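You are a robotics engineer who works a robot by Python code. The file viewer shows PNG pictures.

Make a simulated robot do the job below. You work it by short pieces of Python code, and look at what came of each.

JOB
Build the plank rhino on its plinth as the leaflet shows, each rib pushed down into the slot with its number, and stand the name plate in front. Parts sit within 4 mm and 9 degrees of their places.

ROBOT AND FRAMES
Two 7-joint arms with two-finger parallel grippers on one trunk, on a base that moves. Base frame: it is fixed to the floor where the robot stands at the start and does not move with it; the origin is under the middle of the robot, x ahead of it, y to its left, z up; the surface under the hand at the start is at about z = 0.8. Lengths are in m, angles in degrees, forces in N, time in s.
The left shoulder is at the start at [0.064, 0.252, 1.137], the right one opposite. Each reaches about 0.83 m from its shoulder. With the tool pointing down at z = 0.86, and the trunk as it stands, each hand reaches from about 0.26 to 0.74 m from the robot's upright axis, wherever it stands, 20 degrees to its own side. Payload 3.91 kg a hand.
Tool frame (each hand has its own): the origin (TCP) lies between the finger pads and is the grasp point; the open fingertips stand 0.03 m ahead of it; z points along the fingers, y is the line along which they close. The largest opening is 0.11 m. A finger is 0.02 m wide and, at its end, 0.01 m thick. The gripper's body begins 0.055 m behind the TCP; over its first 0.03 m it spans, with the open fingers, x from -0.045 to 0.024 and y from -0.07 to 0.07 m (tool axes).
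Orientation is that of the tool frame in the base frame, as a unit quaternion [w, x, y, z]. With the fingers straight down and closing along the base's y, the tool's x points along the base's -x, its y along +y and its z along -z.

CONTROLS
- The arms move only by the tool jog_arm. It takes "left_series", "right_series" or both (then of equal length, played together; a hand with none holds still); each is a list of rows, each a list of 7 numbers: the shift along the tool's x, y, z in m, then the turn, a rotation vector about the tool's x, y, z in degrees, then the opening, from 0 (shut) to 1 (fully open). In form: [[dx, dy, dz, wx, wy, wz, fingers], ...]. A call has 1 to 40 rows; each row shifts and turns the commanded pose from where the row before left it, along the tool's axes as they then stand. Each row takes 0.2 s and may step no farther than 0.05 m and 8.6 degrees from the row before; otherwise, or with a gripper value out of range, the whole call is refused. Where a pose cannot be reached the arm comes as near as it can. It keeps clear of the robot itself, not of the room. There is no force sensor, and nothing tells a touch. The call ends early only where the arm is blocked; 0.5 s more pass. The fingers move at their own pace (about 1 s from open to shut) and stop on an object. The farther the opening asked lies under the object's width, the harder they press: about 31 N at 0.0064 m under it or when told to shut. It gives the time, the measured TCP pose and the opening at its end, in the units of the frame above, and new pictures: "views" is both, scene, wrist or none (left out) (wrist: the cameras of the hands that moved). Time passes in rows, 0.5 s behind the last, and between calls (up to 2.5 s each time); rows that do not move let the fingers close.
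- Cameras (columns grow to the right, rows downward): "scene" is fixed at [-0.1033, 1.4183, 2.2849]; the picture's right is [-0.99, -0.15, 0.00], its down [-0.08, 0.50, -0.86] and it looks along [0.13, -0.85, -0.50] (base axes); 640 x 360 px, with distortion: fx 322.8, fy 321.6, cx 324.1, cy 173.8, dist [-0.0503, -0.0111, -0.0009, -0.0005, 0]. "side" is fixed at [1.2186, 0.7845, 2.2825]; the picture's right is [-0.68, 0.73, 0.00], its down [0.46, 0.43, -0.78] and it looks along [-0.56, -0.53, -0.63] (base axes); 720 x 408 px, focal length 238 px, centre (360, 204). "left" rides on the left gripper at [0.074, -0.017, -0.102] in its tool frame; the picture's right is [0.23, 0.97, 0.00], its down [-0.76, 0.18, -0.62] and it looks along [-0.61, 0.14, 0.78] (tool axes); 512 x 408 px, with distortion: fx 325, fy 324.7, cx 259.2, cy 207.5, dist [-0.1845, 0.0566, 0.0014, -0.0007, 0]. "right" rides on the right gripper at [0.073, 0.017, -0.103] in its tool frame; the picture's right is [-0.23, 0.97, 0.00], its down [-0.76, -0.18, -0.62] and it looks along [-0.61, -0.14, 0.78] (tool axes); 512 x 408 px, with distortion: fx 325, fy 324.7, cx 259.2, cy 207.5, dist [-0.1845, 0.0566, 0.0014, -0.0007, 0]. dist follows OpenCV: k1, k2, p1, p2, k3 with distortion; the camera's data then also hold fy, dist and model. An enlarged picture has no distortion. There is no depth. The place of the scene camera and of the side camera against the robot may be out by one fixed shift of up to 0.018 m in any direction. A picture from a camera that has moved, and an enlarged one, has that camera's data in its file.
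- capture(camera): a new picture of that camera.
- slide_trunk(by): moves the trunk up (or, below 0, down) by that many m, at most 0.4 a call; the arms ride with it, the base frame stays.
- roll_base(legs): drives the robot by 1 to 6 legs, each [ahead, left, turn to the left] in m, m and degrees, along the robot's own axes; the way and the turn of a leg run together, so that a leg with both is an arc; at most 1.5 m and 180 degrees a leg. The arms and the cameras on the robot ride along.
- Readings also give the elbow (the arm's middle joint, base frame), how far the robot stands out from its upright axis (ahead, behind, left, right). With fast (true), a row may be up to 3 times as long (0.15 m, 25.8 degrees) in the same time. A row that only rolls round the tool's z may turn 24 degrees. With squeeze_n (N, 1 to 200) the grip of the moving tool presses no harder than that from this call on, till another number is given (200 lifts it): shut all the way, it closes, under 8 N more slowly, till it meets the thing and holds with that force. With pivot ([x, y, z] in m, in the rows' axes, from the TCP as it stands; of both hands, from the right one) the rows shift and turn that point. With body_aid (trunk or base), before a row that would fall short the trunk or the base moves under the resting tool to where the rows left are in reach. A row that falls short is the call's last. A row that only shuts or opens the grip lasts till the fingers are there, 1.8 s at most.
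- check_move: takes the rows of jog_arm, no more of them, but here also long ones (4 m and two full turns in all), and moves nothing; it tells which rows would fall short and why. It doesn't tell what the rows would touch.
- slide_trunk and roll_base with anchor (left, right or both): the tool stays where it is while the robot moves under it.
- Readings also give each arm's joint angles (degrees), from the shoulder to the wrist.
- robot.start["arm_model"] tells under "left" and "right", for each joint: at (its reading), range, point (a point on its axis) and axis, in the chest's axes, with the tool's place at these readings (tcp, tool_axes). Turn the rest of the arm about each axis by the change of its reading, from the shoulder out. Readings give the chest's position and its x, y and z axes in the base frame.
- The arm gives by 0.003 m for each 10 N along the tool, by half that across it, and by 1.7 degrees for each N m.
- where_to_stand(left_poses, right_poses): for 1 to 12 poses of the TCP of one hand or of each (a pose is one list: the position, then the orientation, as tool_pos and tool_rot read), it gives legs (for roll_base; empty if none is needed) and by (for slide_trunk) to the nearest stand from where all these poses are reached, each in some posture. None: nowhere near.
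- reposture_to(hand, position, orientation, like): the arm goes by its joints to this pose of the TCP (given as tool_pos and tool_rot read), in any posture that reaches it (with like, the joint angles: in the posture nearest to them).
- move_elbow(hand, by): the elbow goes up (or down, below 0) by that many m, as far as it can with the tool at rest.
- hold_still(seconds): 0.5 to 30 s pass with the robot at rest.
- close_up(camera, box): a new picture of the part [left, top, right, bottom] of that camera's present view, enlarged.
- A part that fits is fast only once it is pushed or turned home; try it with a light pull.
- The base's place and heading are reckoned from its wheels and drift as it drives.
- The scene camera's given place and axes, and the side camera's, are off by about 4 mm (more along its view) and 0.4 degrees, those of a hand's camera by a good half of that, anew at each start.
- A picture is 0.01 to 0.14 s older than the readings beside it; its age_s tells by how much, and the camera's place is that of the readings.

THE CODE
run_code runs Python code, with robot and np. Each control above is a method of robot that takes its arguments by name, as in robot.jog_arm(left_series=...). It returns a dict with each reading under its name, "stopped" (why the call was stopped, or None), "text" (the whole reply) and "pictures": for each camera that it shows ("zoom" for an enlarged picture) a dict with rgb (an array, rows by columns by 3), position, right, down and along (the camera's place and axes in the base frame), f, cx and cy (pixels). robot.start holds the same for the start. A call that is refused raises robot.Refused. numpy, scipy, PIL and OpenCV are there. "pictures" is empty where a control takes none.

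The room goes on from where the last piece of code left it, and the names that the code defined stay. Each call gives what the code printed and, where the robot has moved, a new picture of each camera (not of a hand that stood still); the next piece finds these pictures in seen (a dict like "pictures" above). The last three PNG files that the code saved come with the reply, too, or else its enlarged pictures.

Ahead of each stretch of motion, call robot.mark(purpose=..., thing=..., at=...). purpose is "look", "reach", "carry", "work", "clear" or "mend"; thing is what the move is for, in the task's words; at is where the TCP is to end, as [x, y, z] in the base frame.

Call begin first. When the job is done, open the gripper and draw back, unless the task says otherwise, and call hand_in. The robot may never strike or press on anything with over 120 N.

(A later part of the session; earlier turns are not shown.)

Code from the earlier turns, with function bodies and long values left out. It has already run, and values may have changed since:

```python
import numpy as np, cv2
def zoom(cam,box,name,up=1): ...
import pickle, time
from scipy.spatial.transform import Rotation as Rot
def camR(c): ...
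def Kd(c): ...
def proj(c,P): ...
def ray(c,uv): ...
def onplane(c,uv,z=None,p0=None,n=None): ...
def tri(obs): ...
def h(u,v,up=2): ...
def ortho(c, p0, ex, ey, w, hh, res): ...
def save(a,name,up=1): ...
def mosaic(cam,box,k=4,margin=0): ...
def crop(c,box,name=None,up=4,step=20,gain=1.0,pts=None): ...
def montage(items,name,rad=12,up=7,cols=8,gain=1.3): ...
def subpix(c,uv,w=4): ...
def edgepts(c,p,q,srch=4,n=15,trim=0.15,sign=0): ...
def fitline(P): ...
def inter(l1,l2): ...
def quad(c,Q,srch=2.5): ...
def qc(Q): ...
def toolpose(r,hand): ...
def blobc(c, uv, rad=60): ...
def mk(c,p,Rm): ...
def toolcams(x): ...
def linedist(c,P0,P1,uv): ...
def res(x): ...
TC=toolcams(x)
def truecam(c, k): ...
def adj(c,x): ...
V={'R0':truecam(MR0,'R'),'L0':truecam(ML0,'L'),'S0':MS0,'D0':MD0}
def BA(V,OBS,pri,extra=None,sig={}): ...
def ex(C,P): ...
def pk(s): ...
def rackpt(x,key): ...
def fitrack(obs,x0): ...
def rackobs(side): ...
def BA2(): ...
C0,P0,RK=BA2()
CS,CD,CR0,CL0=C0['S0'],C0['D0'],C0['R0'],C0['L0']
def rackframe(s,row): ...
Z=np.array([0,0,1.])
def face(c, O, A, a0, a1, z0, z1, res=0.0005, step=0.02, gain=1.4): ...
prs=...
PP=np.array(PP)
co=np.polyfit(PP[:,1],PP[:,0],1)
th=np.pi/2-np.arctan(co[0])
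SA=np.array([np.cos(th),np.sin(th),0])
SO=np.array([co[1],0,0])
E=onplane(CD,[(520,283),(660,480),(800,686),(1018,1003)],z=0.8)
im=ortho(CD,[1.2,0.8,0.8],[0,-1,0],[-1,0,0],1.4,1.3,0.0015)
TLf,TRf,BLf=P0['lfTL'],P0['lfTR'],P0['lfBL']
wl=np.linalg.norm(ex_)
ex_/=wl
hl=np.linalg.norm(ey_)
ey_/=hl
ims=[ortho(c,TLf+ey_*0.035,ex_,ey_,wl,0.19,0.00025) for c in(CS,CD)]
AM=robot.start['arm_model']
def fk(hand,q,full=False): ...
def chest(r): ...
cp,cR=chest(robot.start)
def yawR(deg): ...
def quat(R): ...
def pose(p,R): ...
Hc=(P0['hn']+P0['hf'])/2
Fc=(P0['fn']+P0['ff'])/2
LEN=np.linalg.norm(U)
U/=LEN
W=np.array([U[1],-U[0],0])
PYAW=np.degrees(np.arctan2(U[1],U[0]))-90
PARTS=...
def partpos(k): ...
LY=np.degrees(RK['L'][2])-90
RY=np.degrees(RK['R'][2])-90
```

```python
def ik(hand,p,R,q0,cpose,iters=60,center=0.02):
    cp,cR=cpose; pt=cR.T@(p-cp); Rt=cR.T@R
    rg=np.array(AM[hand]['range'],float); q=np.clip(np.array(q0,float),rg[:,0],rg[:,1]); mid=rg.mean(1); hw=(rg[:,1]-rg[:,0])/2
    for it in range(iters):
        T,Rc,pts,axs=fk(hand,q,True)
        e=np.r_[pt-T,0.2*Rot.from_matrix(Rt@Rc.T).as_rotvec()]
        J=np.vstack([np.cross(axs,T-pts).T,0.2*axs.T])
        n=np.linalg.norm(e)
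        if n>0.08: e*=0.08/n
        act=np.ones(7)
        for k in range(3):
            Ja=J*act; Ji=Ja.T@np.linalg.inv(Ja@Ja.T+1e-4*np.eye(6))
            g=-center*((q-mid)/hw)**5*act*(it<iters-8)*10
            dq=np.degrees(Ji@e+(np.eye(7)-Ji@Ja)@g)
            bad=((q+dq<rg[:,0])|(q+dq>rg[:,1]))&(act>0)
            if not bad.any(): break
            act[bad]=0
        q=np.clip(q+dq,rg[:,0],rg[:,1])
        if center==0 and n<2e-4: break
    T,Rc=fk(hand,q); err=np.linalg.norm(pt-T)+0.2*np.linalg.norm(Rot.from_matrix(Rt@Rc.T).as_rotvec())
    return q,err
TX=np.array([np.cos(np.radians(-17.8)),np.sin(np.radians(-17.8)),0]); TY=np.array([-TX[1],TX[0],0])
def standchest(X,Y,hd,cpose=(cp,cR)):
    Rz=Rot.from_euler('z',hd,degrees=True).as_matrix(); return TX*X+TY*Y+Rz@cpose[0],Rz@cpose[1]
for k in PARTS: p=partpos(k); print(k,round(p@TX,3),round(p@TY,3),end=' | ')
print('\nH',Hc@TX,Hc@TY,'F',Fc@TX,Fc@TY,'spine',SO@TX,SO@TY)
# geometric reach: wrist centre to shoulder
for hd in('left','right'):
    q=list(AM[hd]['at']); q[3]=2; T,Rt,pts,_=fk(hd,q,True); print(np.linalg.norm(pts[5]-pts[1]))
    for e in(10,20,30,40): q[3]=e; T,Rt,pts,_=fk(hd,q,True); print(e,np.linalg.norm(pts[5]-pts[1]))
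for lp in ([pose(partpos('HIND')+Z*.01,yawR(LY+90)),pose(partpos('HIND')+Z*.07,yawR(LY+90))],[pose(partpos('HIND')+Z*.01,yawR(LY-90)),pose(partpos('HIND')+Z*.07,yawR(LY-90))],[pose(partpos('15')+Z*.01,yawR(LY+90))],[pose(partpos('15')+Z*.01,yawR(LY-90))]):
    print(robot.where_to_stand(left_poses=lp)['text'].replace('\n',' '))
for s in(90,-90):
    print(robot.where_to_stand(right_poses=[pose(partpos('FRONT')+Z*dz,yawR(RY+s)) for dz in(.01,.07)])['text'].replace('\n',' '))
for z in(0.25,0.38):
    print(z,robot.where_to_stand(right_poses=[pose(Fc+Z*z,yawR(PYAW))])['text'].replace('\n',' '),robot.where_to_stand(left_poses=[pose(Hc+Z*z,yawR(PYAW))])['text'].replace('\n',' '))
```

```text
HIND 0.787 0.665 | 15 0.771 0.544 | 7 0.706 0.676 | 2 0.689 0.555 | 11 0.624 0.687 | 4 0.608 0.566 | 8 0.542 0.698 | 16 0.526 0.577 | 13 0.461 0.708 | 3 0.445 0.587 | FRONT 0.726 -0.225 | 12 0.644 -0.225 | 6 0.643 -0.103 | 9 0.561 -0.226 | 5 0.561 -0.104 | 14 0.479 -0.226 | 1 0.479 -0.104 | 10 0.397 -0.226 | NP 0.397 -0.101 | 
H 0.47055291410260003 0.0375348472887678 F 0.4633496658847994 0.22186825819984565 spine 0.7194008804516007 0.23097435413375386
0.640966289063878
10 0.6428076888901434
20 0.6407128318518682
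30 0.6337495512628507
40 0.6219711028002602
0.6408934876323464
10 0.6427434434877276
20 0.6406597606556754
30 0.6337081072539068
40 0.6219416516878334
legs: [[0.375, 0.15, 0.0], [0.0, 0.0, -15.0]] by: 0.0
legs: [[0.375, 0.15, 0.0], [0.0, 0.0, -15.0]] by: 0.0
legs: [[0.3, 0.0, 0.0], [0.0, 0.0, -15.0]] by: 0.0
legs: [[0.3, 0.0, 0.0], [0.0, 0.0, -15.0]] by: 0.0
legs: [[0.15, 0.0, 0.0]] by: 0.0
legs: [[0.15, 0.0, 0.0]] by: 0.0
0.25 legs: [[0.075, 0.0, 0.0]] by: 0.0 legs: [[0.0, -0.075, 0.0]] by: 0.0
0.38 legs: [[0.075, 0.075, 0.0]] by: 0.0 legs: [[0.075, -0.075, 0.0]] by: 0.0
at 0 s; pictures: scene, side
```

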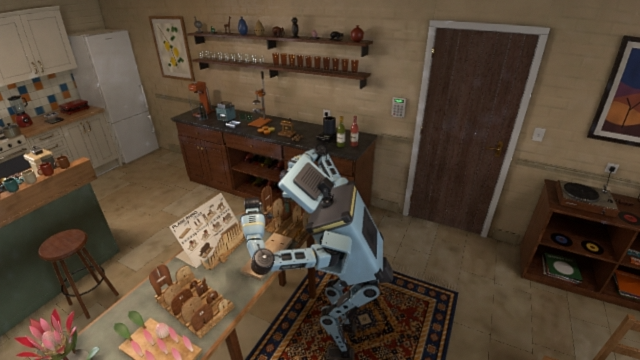

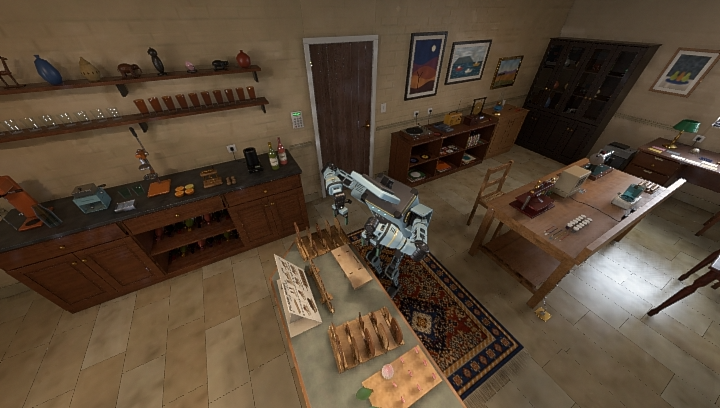

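```python
def arm_solutions(hand,p,R,cpose,seeds=None,tol=0.001):
    rg=np.array(AM[hand]['range'],float); rng=np.random.default_rng(0); out=[]
    if seeds is None: seeds=[AM['left']['at'],AM['right']['at']]+[rg[:,0]+(rg[:,1]-rg[:,0])*rng.uniform(.1,.9,7) for _ in range(10)]
    for s in seeds:
        q,e=ik(hand,p,R,s,cpose)
        if e<tol:
            m=np.minimum(q-rg[:,0],rg[:,1]-q).min()
            if not any(np.abs(q-o[1]).max()<15 for o in out): out.append((m,q))
    return sorted(out,key=lambda t:-t[0])
def elbow(hand,q,cpose): return cpose[0]+cpose[1]@fk(hand,q,True)[2][3]
t=time.time()
cs=standchest(0.15,0.25,-17.8)
tests=[('left','HIND+90',partpos('HIND')+Z*.06,LY+90),('left','HIND-90',partpos('HIND')+Z*.06,LY-90),('left','15+90',partpos('15')+Z*.01,LY+90),('left','15-90',partpos('15')+Z*.01,LY-90),
('left','3+90',partpos('3')+Z*.01,LY+90),('left','3-90',partpos('3')+Z*.01,LY-90),('left','H',Hc+Z*.25,PYAW),('left','16hi',Hc-U*.046+Z*.32,PYAW),('left','13hi',Hc+U*.046+Z*.38,PYAW),('left','8hi',Fc-U*.023+Z*.38,PYAW),('left','2',Fc+U*.14+Z*.14,PYAW),
('right','FRONT+90',partpos('FRONT')+Z*.06,RY+90),('right','FRONT-90',partpos('FRONT')+Z*.06,RY-90),('right','NP+90',partpos('NP')+Z*.01,RY+90),('right','NP-90',partpos('NP')+Z*.01,RY-90),('right','F',Fc+Z*.25,PYAW),('right','14hi',Hc+U*.023+Z*.38,PYAW),('right','9hi',Fc-U*.046+Z*.38,PYAW),('right','1',Fc+U*.162+Z*.14,PYAW)]
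for hd,n,p,y in tests:
    S=arm_solutions(hd,p,yawR(y),cs)
    print(hd,n,len(S))
    for m,q in S[:3]: print('    ',round(m),q.round(0),elbow(hd,q,cs).round(2))
print(time.time()-t)
MS1=mosaic('scene',[260,130,420,360],3); MD1=mosaic('side',[310,150,450,310],4)
save(MS1['rgb'],'a.png',2); save(MD1['rgb'],'b.png',2)
```

```text
left HIND+90 6
     17 [ 137.   -6.  105.   45.   67.   95. -136.] [0.66 0.31 1.24]
     15 [ 131.   -6.   91.   45. -100. -100.   43.] [0.66 0.31 1.22]
     14 [134.  37. -98.  45. -82. 101. -89.] [0.67 0.5  1.22]
left HIND-90 5
     15 [ 132.   -6.   93.   45. -102. -100. -137.] [0.66 0.31 1.22]
     14 [134.  37. -99.  45. -81. 101.  91.] [0.67 0.5  1.22]
     11 [ 131.   37.  -91.   45.   93. -104.  -89.] [0.67 0.5  1.21]
left 15+90 7
     28 [118.  38. -95.  70. -88.  87. -65.] [0.68 0.5  1.14]
     28 [117.  38. -93.  70.  91. -87. 115.] [0.68 0.5  1.14]
     1 [-49. 146.  60.  70. 109. -75. 112.] [0.68 0.48 1.19]
left 15-90 6
     29 [119.  37. -96.  70. -87.  86. 115.] [0.68 0.5  1.14]
     24 [113.  38. -86.  70.  86. -91. -65.] [0.68 0.5  1.12]
     2 [  92.  -20.   43.   70.  -52. -113. -130.] [0.61 0.23 1.02]
left 3+90 0
left 3-90 0
left H 2
     0 [142. -23. -87.  74. -66.  90. -81.] [0.56 0.18 1.26]
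     0 [139. -23. -85.  74. 111. -92. 100.] [0.57 0.18 1.25]
left 16hi 0
left 13hi 2
     7 [154. -16. -80.  70. -56. 100. -85.] [0.55 0.23 1.33]
     6 [ 151.  -17.  -76.   70.  120. -103.   97.] [0.56 0.22 1.32]
left 8hi 2
     15 [151.   4. -77.  95. -54. 100. -79.] [0.61 0.33 1.33]
     13 [ 149.    4.  -74.   95.  124. -102.  102.] [0.62 0.32 1.32]
left 2 3
     5 [127.  35. -94. 139. -83.  85. -74.] [0.68 0.48 1.18]
     0 [-42. 147.  76. 139. -80.  75. -76.] [0.67 0.48 1.24]
     0 [-42. 147.  75. 139. 100. -75. 104.] [0.67 0.48 1.24]
right FRONT+90 5
     16 [ 136.   -7.   96.   62. -109.  -96. -145.] [ 0.51 -0.15  1.24]
     16 [-28. 131.  54.  62. 114. -93. -83.] [ 0.33 -0.35  1.26]
     12 [-22. 135.  39.  62. -57.  88.  94.] [ 0.33 -0.34  1.28]
right FRONT-90 6
     17 [ 142.   -6.  107.   62.   61.   90. -143.] [ 0.49 -0.16  1.27]
     16 [ 133.   -7.   90.   62. -104.  -99.   34.] [ 0.51 -0.15  1.23]
     15 [-27. 132.  50.  62. 116. -92.  96.] [ 0.33 -0.35  1.26]
right NP+90 0
right NP-90 0
right F 2
     22 [137.  19. -82. 122. 114. -91. 103.] [ 0.47 -0.24  1.25]
     22 [139.  19. -84. 122. -65.  90. -78.] [ 0.46 -0.24  1.26]
right 14hi 3
     12 [ -2. 135.  72. 119. 139. -95.  67.] [ 0.26 -0.31  1.36]
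     11 [   1.  136.   68.  120.  -40.   93. -115.] [ 0.25 -0.31  1.36]
     5 [150.  46. -74. 119. -48. 110. -97.] [ 0.33 -0.34  1.28]
right 9hi 1
     12 [150.  26. -75. 112. -50. 103. -87.] [ 0.41 -0.26  1.31]
right 1 2
     13 [126. -10. -92. 100.  98. -85. 107.] [ 0.53 -0.08  1.18]
     13 [128. -10. -94. 100. -80.  82. -73.] [ 0.53 -0.08  1.2 ]
12.414653778076172
at 0 s; pictures: a.png, b.png
```

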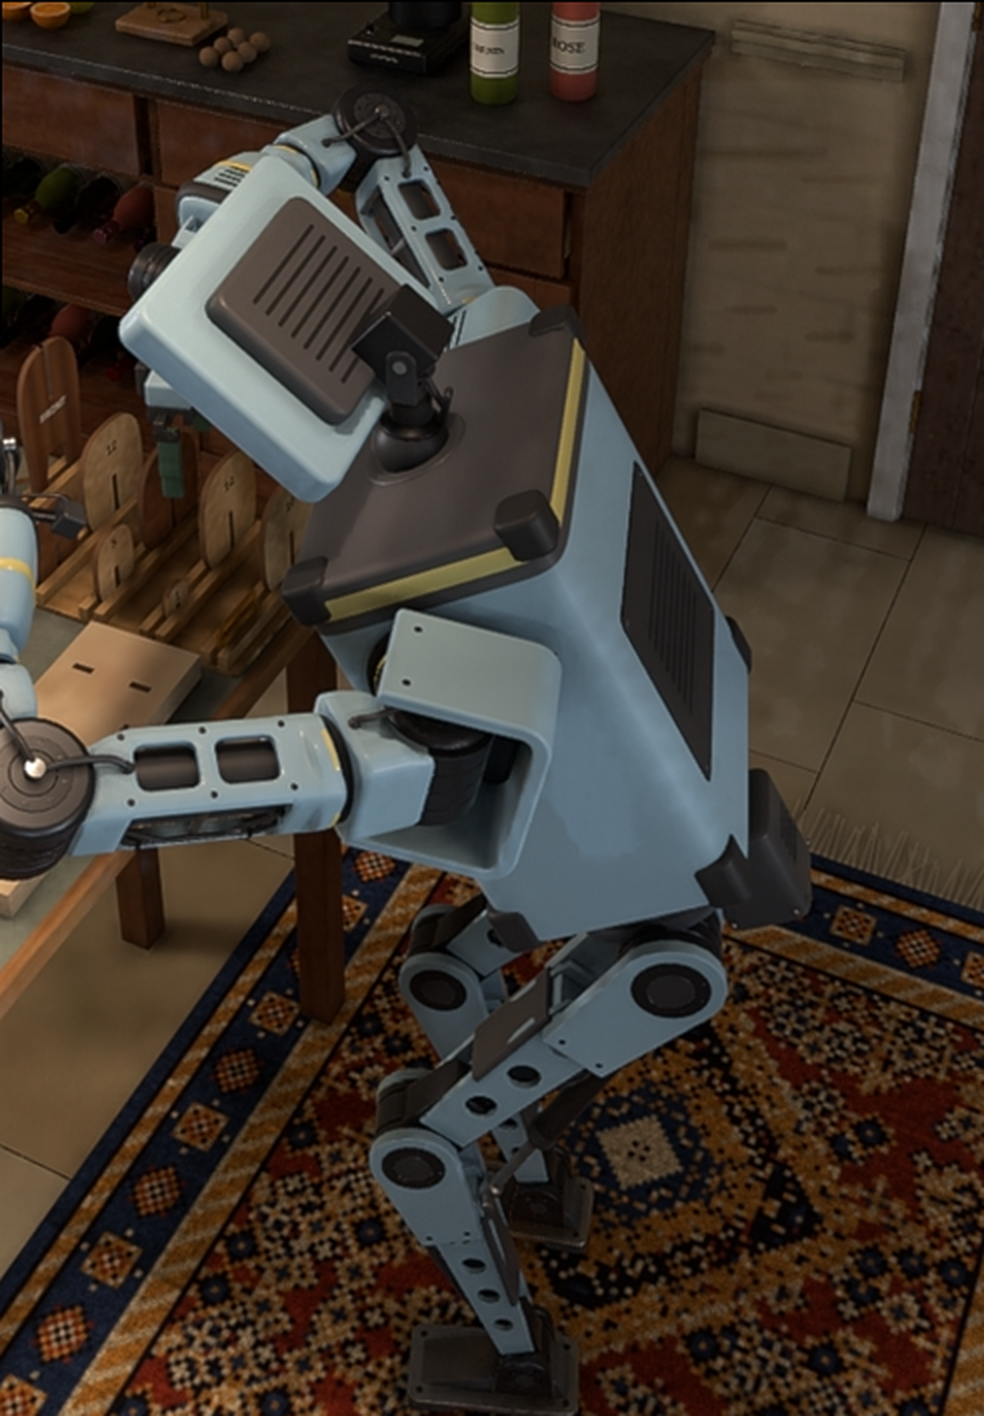

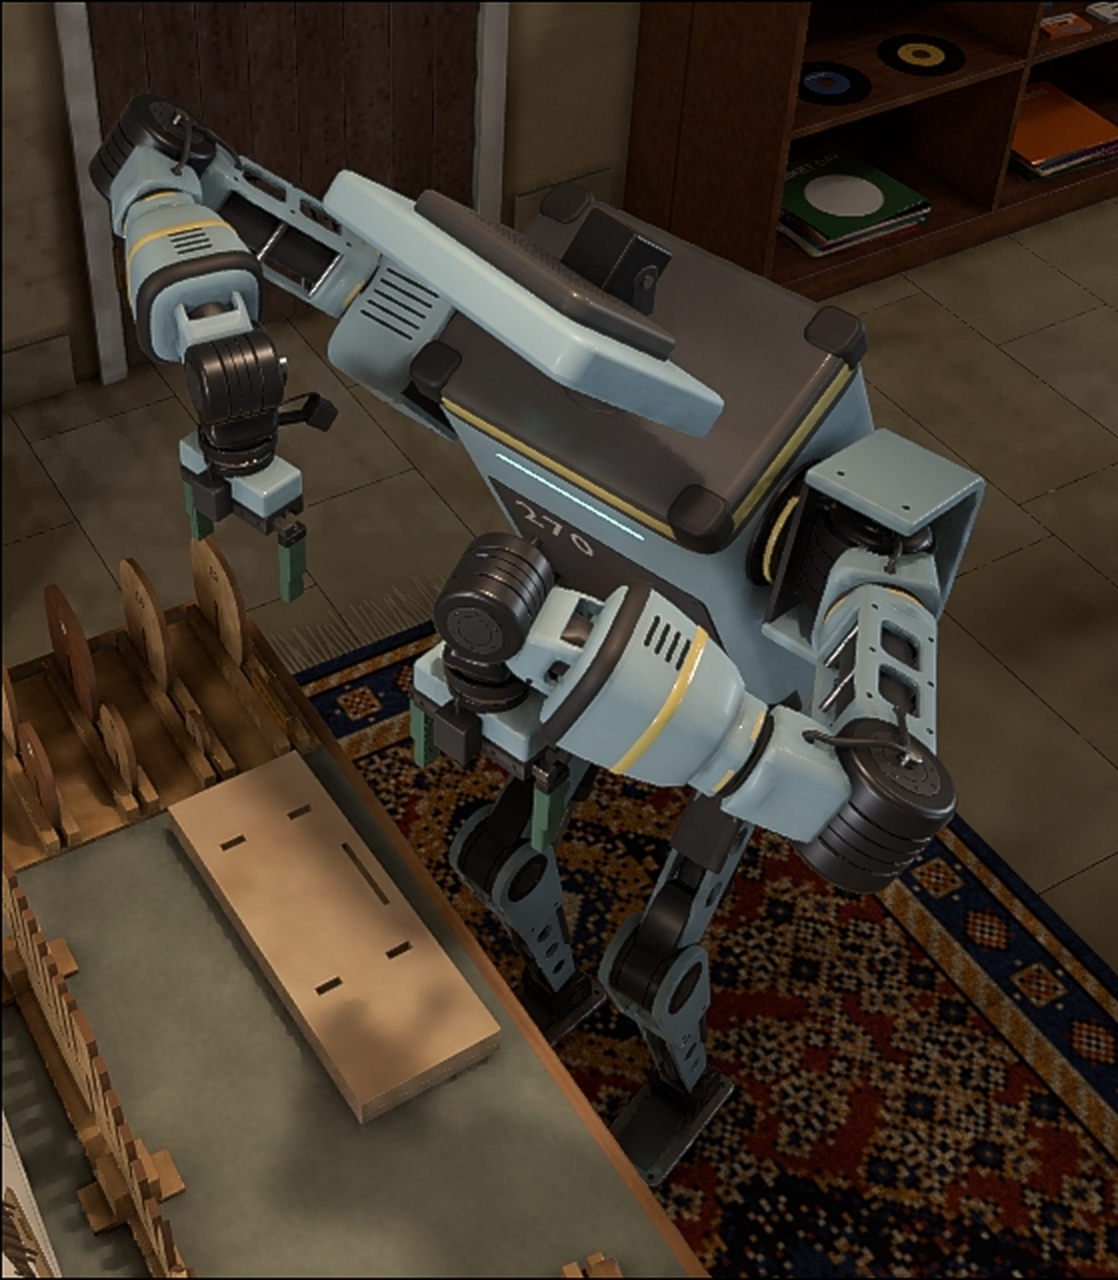

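```python
def corr(c,ref,cref):
    # apply the calibrated pose of a fixed camera to another enlarged picture of it
    return mk(c,cref['position'],camR(cref))
S1=corr(MS1,None,CS); D1=corr(MD1,None,CD)
for n,a,b in(('head top-left',(62,162),(287,180)),('head bottom-left',(156,249),(357,212)),('chest front-left',(147,292),(350,262)),('head top-right',(139,78),(170,88)),('knee',(190,575),(305,480))):
    print(n,tri([(S1,a),(D1,b)]))
def cube(k,s=0.028,back=0.0):
    c=TC[k]; Rm=camR(c); return np.array([c['position']+Rm.T@np.array([a*s/2,b*s/2,-back-d*s]) for a in(-1,1) for b in(-1,1) for d in(0,1)])
pR,RR_=V['R0']['tool']; pL,RL_=V['L0']['tool']
a1=crop(CD,[470,10,540,80],None,9,gain=2,pts=proj(CD,pR+cube('R',0.024)@RR_.T)); a2=crop(CS,[780,180,850,250],None,9,gain=1.5,pts=proj(CS,pL+cube('L',0.024)@RL_.T))
save(np.hstack([a1,a2]),'a.png'); print(cube('R',0.024))
RA=[134,30,-85,90,-75,95,-85]
def margin(hand,p,R,cs,q0=RA):
    q,e=ik(hand,p,R,q0,cs,iters=30); rg=np.array(AM[hand]['range'],float)
    m=np.minimum(q-rg[:,0],rg[:,1]-q); m[3]=min((q[3]-20)/2,144-q[3])
    return (m.min() if e<0.001 else -1000*e),q
SU={str(i):(8-i)*LEN/8 for i in range(1,8)}; SU.update({str(i):-(i-7)*LEN/8 for i in range(8,15)}); SU.update({'15':-9*LEN/8,'16':-10*LEN/8})
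TOPA={'1':.9545,'2':.9645,'3':.978,'4':.999,'5':1.017,'6':1.035,'7':1.046,'15':1.034,'16':1.013}
def keyposes():
    T=[]
    for k in PARTS:
        s=PARTS[k][0]; hd='left' if s=='L' else 'right'; O,A,B=rackframe(s,0); sg=1 if s=='L' else -1
        y=LY+90 if s=='L' else RY-90
        off=sg*0.017 if k.isdigit() else -0.025*(k=='NP')
        T.append((hd,k+'pick',partpos(k)+A*off+Z*(0.01 if k not in('HIND','FRONT') else 0.04),y))
        if k.isdigit():
            p=Fc+U*SU[k]+W*0.017; p[2]=TOPA.get(k,1.043)+0.01
            T.append((hd,k+'put',p,PYAW)); T.append((hd,k+'hi',p+Z*(PARTS[k][3]-0.8),PYAW))
    T+=[('left','Hput',Hc+Z*0.22,PYAW),('right','Fput',Fc+Z*0.22,PYAW),('right','NPput',(Hc+Fc)/2-W*0.052-U*0.027+Z*0.04,PYAW-90)]
    return T
KP=keyposes(); names=['HINDpick','15pick','3pick','13pick','FRONTpick','NPpick','10pick','1pick','Hput','Fput','NPput','16put','16hi','15hi','14hi','13hi','8hi','2put','1put','5hi']
KP=[t for n in names for t in KP if t[1]==n]
print(' '*16,' '.join('%6s'%t[1][:6] for t in KP))
for X in(0.06,0.09,0.12):
  for Y in(0.17,0.22,0.27):
    for hdg in(-18,-26):
        cs=standchest(X,Y,hdg); print('%.2f %.2f %4d  '%(X,Y,hdg),' '.join('%6.0f'%margin(hd,p,yawR(y),cs)[0] for hd,n,p,y in KP))
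```

```text
head top-left (array([0.3339, 0.1219, 1.4393]), array([0.0022, 0.0022]))
head bottom-left (array([0.1752, 0.1495, 1.3012]), array([0.0023, 0.0023]))
chest front-left (array([0.1922, 0.1584, 1.212 ]), array([0.0002, 0.0002]))
head top-right (array([ 0.2702, -0.1814,  1.4422]), array([0.0015, 0.0015]))
knee (array([0.1209, 0.0921, 0.4205]), array([0.0278, 0.0278]))
[[ 0.0834  0.0094 -0.0952]
 [ 0.0979  0.0129 -0.1141]
 [ 0.065   0.0052 -0.1101]
 [ 0.0795  0.0087 -0.1289]
 [ 0.0779  0.0328 -0.0951]
 [ 0.0924  0.0363 -0.1139]
 [ 0.0596  0.0286 -0.11  ]
 [ 0.0741  0.0321 -0.1288]]
                 HINDpi 15pick  3pick 13pick FRONTp NPpick 10pick  1pick   Hput   Fput  NPput  16put   16hi   15hi   14hi   13hi    8hi   2put   1put    5hi
0.06 0.17  -18      -78    -31     24     22      5      7     13     23     15     26     20      6      4      7     10     13     12     21    -10     15
0.06 0.17  -26      -58      6     19     25    -26     14     18     30     25     19     27     17     15     16     11     13     11     13    -70      5
0.06 0.22  -18      -61    -15     20     22     -5      9     18     25      5     26     15    -86    -59    -44      8      9     13     23      9     20
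0.06 0.22  -26      -34     10     14     25    -44     16     23     32     16     26     22      7      5      8     10     13     12     16    -75     14
0.06 0.27  -18      -65     -9     16     22    -22     13     25     28   -156     25     12   -117   -105    -90      6    -37     13     27     18     20
0.06 0.27  -26      -18     12     10     24    -67     19     23     34      6     25     19    -87   -107    -65      8     10     13     19      8     20
0.09 0.17  -18      -58      5     19     23     15      1      7     17     15     27     15      7      6      9     10     14     13     14    -44     16
0.09 0.17  -26      -20     16     14     27      2      8     13     24     24     20     22     17     16     17     12     14     11      7    -77      7
0.09 0.22  -18      -34      9     14     23     11      4     14     19      6     26     10    -83    -68    -52      8     11     14     17      9     21
0.09 0.22  -26       -2     18      9     26     -9     10     19     26     16     27     17      7      6      9     10     14     13     10     -3     16
0.09 0.27  -18      -20     11     11     22      3      8     21     22    -49     25      6   -231   -112    -97      5      0     14     21     18     20
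0.09 0.27  -26        7     19      5     19    -25     14     23     29      6     26     13    -57   -151   -104      8     11     14     14      9     21
0.12 0.17  -18      -20     15     14     24     15    -32      2     11     15     28     10      7      7     10     11     15     13      8      0     17
0.12 0.17  -26        4     22     10     29     14      2      8     18     24     20     16     16     16     18     12     14     12      1    -86      8
0.12 0.22  -18       -2     17      9     24     14    -25      9     13      6     27      4   -103    -78     -3      8     12     14     11      9     21
0.12 0.22  -26       12     24      4     21     10      4     14     19     15     27     11      7      6     10     10     14     13      4      0     17
0.12 0.27  -18        6     19      5     18     14      3     17     16    -96     22      0   -129   -122   -107      5      2     15     16     18     21
0.12 0.27  -26       14     25    -24     14      1      8     21     23      6     27      7    -97    -57    -43      8     12     14      8      9     21
at 0 s; pictures: a.png
```

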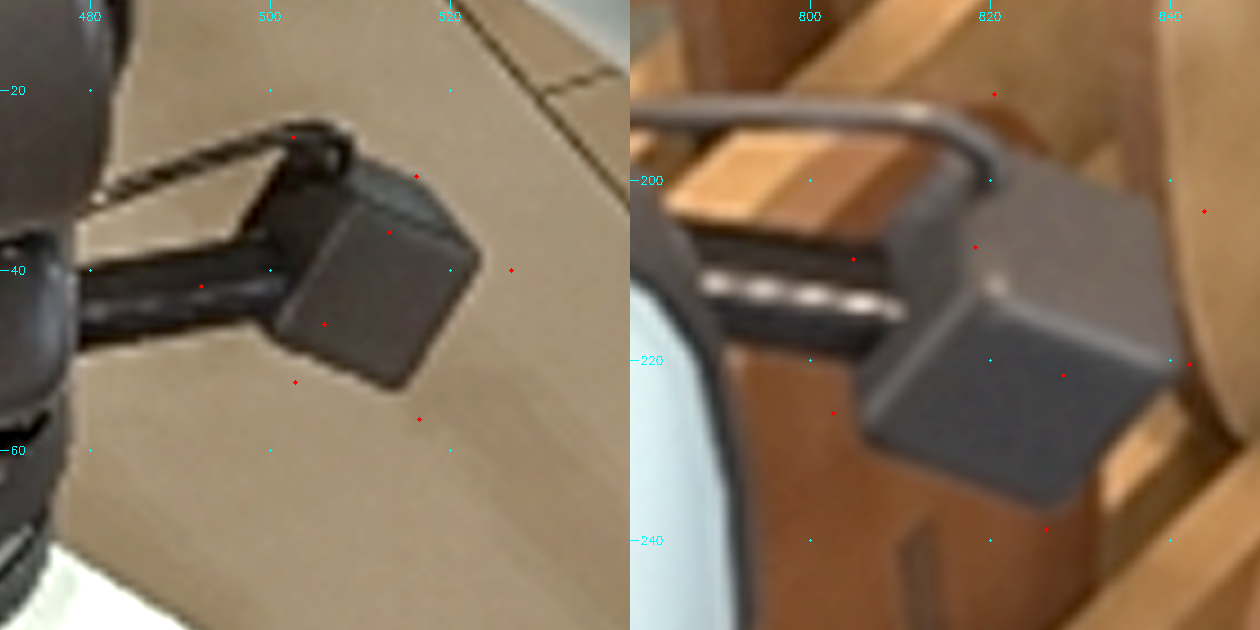

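```python
def rowto(p0,R0,p1,R1,f):
    return [float(v) for v in np.r_[R0.T@(p1-p0),np.degrees(Rot.from_matrix(R0.T@R1).as_rotvec()),f]]
def rel(p,yaw,X,Y,hdg):
    Rz=Rot.from_euler('z',hdg,degrees=True).as_matrix(); return Rz.T@(p-TX*X-TY*Y),yawR(yaw-hdg)
def chk(hand,wps,start=None,f=0.3):
    p,R=start if start else toolpose(robot.start,hand); rows=[]
    for p1,R1 in wps: rows.append(rowto(p,R,p1,R1,f)); p,R=p1,R1
    return robot.check_move(**{hand+'_series':rows})
KD={t[1]:t for t in keyposes()}
for st in((0.12,0.22,-25),(0.08,0.2,-22),(0.05,0.17,-20)):
    print(st)
    for n in('8hi','13hi','15hi','16hi','16put','Hput','2put','3pick','15pick','HINDpick'):
        hd,_,p,y=KD[n]; pr,Rr=rel(p,y,*st)
        print('  ',n,pr.round(3),chk('left',[(pr,Rr)])['text'].replace('\n',' | '))
```

```text
(0.12, 0.22, -25)
   8hi [0.361 0.025 1.206] left hand would fall short: row 1 (row 1: the arm would meet the robot's body; short by 0.011 m and 1.0 degrees; another posture of the arm reaches the last pose; with body_aid the robot looks for a place from which the rows are in reach)
   13hi [ 0.38  -0.089  1.206] every row is in reach
   15hi [ 0.391 -0.157  1.166] left hand would fall short: row 1 (row 1: the arm would meet the other arm; short by 0.06 m and 1.0 degrees; the last pose is in reach with the trunk moved by 0.1 m; with body_aid the robot looks for a place from which the rows are in reach)
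   16hi [ 0.395 -0.18   1.11 ] left hand would fall short: row 1 (row 1: the arm would meet the other arm; short by 0.055 m and 1.0 degrees; no clear posture reaches the last pose from here; it does with the base -0.071 m ahead and -0.071 to the left; with body_aid the robot looks for a place from which the rows are in reach)
   16put [ 0.395 -0.18   1.023] left hand would fall short: row 1 (row 1: the arm would meet the other arm; short by 0.081 m and 2.0 degrees; no clear posture reaches the last pose from here; it does with the base -0.071 m ahead and -0.071 to the left; it does with the tool turned by [-24.0, 18.0, 0.0] degrees about the base axes; with body_aid the robot looks for a place from which the rows are in reach)
   Hput [ 0.371 -0.137  1.053] left hand would fall short: row 1 (row 1: the arm would meet the other arm; short by 0.03 m and 1.0 degrees; no clear posture reaches the last pose from here; it does with the base -0.1 m ahead and 0.0 to the left; it does with the tool turned by [-15.0, -2.0, 0.0] degrees about the base axes; with body_aid the robot looks for a place from which the rows are in reach)
   2put [0.334 0.184 0.974] every row is in reach
   3pick [0.276 0.422 0.892] every row is in reach
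   15pick [0.605 0.42  0.932] every row is in reach
   HINDpick [0.606 0.525 1.071] every row is in reach
(0.08, 0.2, -22)
   8hi [0.4   0.029 1.206] every row is in reach
   13hi [ 0.413 -0.086  1.206] every row is in reach
   15hi [ 0.421 -0.154  1.166] left hand would fall short: row 1 (row 1: the arm would meet the other arm; short by 0.047 m and 1.0 degrees; the last pose is in reach with the trunk moved by 0.1 m; with body_aid the robot looks for a place from which the rows are in reach)
   16hi [ 0.423 -0.177  1.11 ] left hand would fall short: row 1 (row 1: the arm would meet the other arm; short by 0.043 m and 1.0 degrees; no clear posture reaches the last pose from here; it does with the base -0.071 m ahead and -0.071 to the left; with body_aid the robot looks for a place from which the rows are in reach)
   16put [ 0.423 -0.177  1.023] left hand would fall short: row 1 (row 1: the arm would meet the other arm; short by 0.071 m and 1.0 degrees; no clear posture reaches the last pose from here; it does with the base -0.071 m ahead and -0.071 to the left; it does with the tool turned by [-12.0, 9.0, 0.0] degrees about the base axes; with body_aid the robot looks for a place from which the rows are in reach)
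   Hput [ 0.401 -0.133  1.053] left hand would fall short: row 1 (row 1: the arm would meet the other arm; short by 0.027 m and 1.0 degrees; the last pose is in reach with the trunk moved by 0.1 m; with body_aid the robot looks for a place from which the rows are in reach)
   2put [0.382 0.189 0.974] every row is in reach
   3pick [0.336 0.43  0.892] every row is in reach
   15pick [0.665 0.411 0.932] every row is in reach
   HINDpick [0.671 0.516 1.071] left hand would fall short: row 1 (row 1: the arm is stretched; short by 0.042 m and 9.0 degrees; no clear posture reaches the last pose from here; it does with the base 0.1 m ahead and 0.0 to the left; it does with the tool turned by [-2.0, -30.0, 0.0] degrees about the base axes; with body_aid the robot looks for a place from which the rows are in reach)
(0.05, 0.17, -20)
   8hi [0.43  0.046 1.206] every row is in reach
   13hi [ 0.439 -0.069  1.206] every row is in reach
   15hi [ 0.444 -0.138  1.166] left hand would fall short: row 1 (row 1: the arm would meet the robot's body; short by 0.02 m and 0.0 degrees; the last pose is in reach with the trunk moved by 0.05 m; with body_aid the robot looks for a place from which the rows are in reach)
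   16hi [ 0.446 -0.161  1.11 ] left hand would fall short: row 1 (row 1: the arm would meet the robot's body; short by 0.03 m and 0.0 degrees; no clear posture reaches the last pose from here; it does with the base -0.071 m ahead and -0.071 to the left; it does with the tool turned by [-15.0, -1.0, 0.0] degrees about the base axes; with body_aid the robot looks for a place from which the rows are in reach)
   16put [ 0.446 -0.161  1.023] left hand would fall short: row 1 (row 1: the arm would meet the other arm; short by 0.034 m and 0.0 degrees; the last pose is in reach with the trunk moved by 0.05 m; with body_aid the robot looks for a place from which the rows are in reach)
   Hput [ 0.425 -0.116  1.053] left hand would fall short: row 1 (row 1: the arm would meet the other arm; short by 0.008 m and 0.0 degrees; the last pose is in reach with the trunk moved by 0.05 m; with body_aid the robot looks for a place from which the rows are in reach)
   2put [0.417 0.207 0.974] every row is in reach
   3pick [0.38  0.449 0.892] every row is in reach
   15pick [0.708 0.418 0.932] left hand would fall short: row 1 (row 1: the arm is stretched; short by 0.03 m and 6.0 degrees; no clear posture reaches the last pose from here; it does with the base 0.1 m ahead and 0.0 to the left; it does with the tool turned by [-3.0, -30.0, 0.0] degrees about the base axes; with body_aid the robot looks for a place from which the rows are in reach)
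   HINDpick [0.718 0.523 1.071] left hand would fall short: row 1 (row 1: the arm is stretched; short by 0.098 m and 19.0 degrees; no clear posture reaches the last pose from here; it does with the base 0.2 m ahead and 0.0 to the left; with body_aid the robot looks for a place from which the rows are in reach)
at 0 s; pictures: scene, side
```

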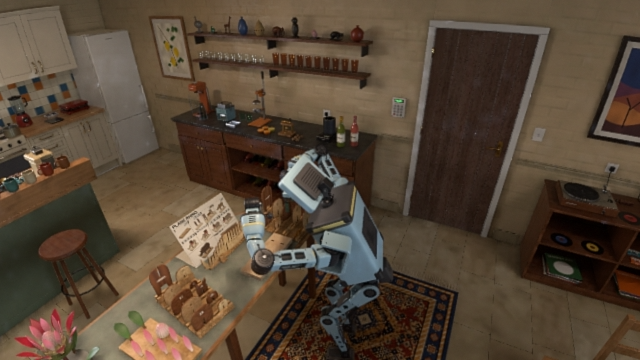

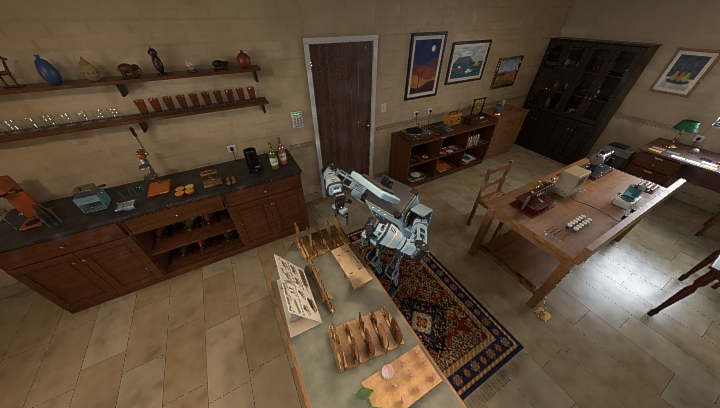

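```python
robot.mark(purpose='reach',thing='FRONT leg plate',at=[float(v) for v in partpos('FRONT')+Z*0.08])
r=robot.slide_trunk(by=0.09)
print(r['text'])
LAST=r
for hd,k in(('left','L'),('right','R')):
    c_=robot.capture(camera=hd)['pictures'][hd]; p,R=toolpose(r,hd)
    print(hd,R.T@(c_['position']-p),truecam(c_,k)['tool'])
```

```text
t: 1.7
left_tool_pos: [0.4716, 0.1666, 1.2264]
left_tool_rot: [-0.003, 0.0, 1.0, -0.001]
left_grip_width: 0.1101
left_joint angles: [109.5, 31.2, -68.1, 91.6, -82.7, 115.1, -116.7]
left_elbow: [0.3178, 0.4014, 1.2833]
right_tool_pos: [0.3835, -0.199, 1.1821]
right_tool_rot: [-0.002, 0.001, 1.0, -0.001]
right_grip_width: 0.11
right_joint angles: [-21.4, 143.8, 45.8, 116.4, -52.1, 70.5, -124.0]
right_elbow: [0.1981, -0.4304, 1.4572]
trunk travel left (down, up): [-0.49, 0.024]
robot x, y, heading: [-0.0019, 0.0048, 0.2]
stands out: [0.522, 0.28, 0.477, 0.509]
chest position: [0.0048, 0.0005, 1.2423]
chest axes: [[0.9744, 0.0, -0.2248], [0.0, 1.0, 0.0], [0.2248, 0.0, 0.9744]]
left [ 0.0748 -0.0169 -0.1021] (array([0.4714, 0.1664, 1.2267]), array([[-1.    , -0.0003, -0.0046],
       [-0.0003,  1.    , -0.0004],
       [ 0.0046, -0.0004, -1.    ]]))
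right [ 0.0724  0.0158 -0.1028] (array([ 0.3846, -0.2001,  1.182 ]), array([[-1.    , -0.0009, -0.0038],
       [-0.0009,  1.    , -0.0031],
       [ 0.0038, -0.0031, -1.    ]]))
at 2 s; pictures: scene, right, left, side
```

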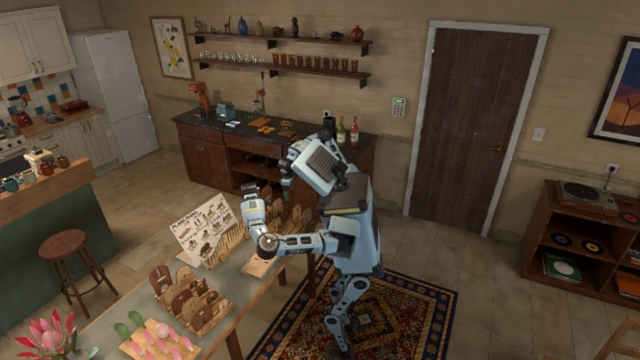

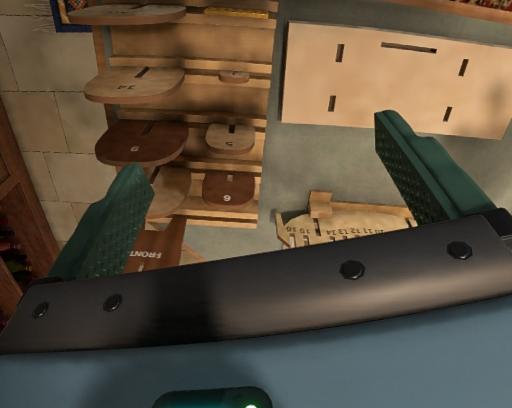

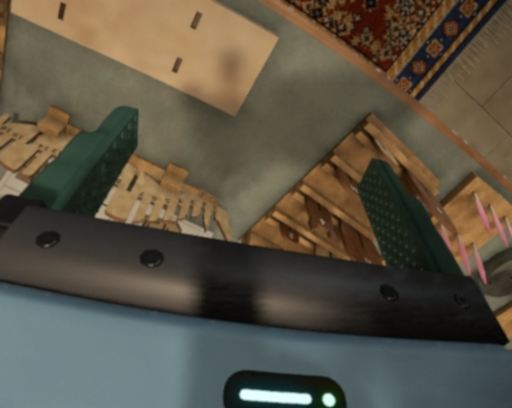

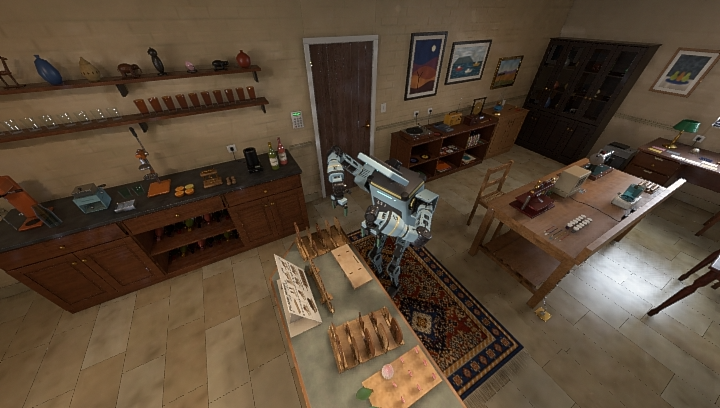

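```python
MR1=mosaic('right',[0,0,512,280],3); ML1=mosaic('left',[0,0,512,280],3); MS2=mosaic('scene',[180,180,320,290],6)
save(MR1['rgb'],'a.png'); save(ML1['rgb'],'b.png'); save(MS2['rgb'],'c.png',1.6)
CH=chest(LAST)
print(' '*16,' '.join('%6s'%t[1][:6] for t in KP))
RA=[115,25,-80,90,-80,95,-85]
for X in(0.13,0.16,0.19):
  for Y in(0.18,0.22,0.26):
    for hdg in(-18,-26):
        cs=standchest(X,Y,hdg,CH); print('%.2f %.2f %4d  '%(X,Y,hdg),' '.join('%6.0f'%margin(hd,p,yawR(y),cs,RA)[0] for hd,n,p,y in KP))
```

```text
HINDpi 15pick  3pick 13pick FRONTp NPpick 10pick  1pick   Hput   Fput  NPput  16put   16hi   15hi   14hi   13hi    8hi   2put   1put    5hi
0.13 0.18  -18      -38     -1     24     38     18     11     11     25     13     30     21      5      5      9     22     21     25     16      1     18
0.13 0.18  -26       -4     14     19     33      8     17     17     32     21     22     27     14     14     18     23     25     24      9    -55     10
0.13 0.22  -18      -22      4     20     32     15     13     16     26      6     30     18    -66    -53      1     20     14     25     18      8     25
0.13 0.22  -26        7     16     15     27      2     19     21     33     15     29     24      6      6     10     21     23     25     11      0     17
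0.13 0.26  -18       -9      7     18     26     11     16     22     29    -57     25     15   -101   -198   -176     17      6     26     22     15     30
0.13 0.26  -26       11     17     12     21    -11     22     27     36      7     32     21    -43    -35      2     20     16     25     15      7     24
0.16 0.18  -18       -3     13     19     33     24      7      6     19     13     29     17      5      5      9     22     22     26     10      1     18
0.16 0.18  -26       12     21     14     29     17     12     12     26     20     22     22     13     14     18     23     26     25      3    -62     11
0.16 0.22  -18        6     15     15     27     22      9     11     21      6     25     13    -76    -63      2     20     15     26     13      8     25
0.16 0.22  -26       16     22     10     22     14     14     17     27     14     29     18      6      6     10     22     23     26      6      1     18
0.16 0.26  -18       10     16     12     21     18     12     17     23    -72     20     10   -111   -223   -141     18      7     27     16     15     31
0.16 0.26  -26       19     23      7     17      9     17     22     30      7     26     16    -57    -79      3     20     16     26      9      7     24
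0.19 0.18  -18       11     20     14     29     24      2      2     14     12     27     13      4      5      9     17     21     26      5      1     18
0.19 0.18  -26       19     26     10     25     23      7      7     20     19     21     18     12     13     17     24     27     21    -57    -71     11
0.19 0.22  -18       15     22     11     22     24      5      7     16      5     20      9    -90   -102      2     15     15     27      7      8     25
0.19 0.22  -26       22     28      6     18     21      9     12     22     13     26     14      5      6     10     21     22     27      1      0     18
0.19 0.26  -18       18     23      8     16     23      8     14     18   -103     15      5   -125   -204    -70     13      7     27     11     14     29
0.19 0.26  -26       24     28      3     12     17     12     18     24      6     21     11    -17    -33      2     19     15     27      4      7     24
at 2 s; pictures: a.png, b.png, c.png
```

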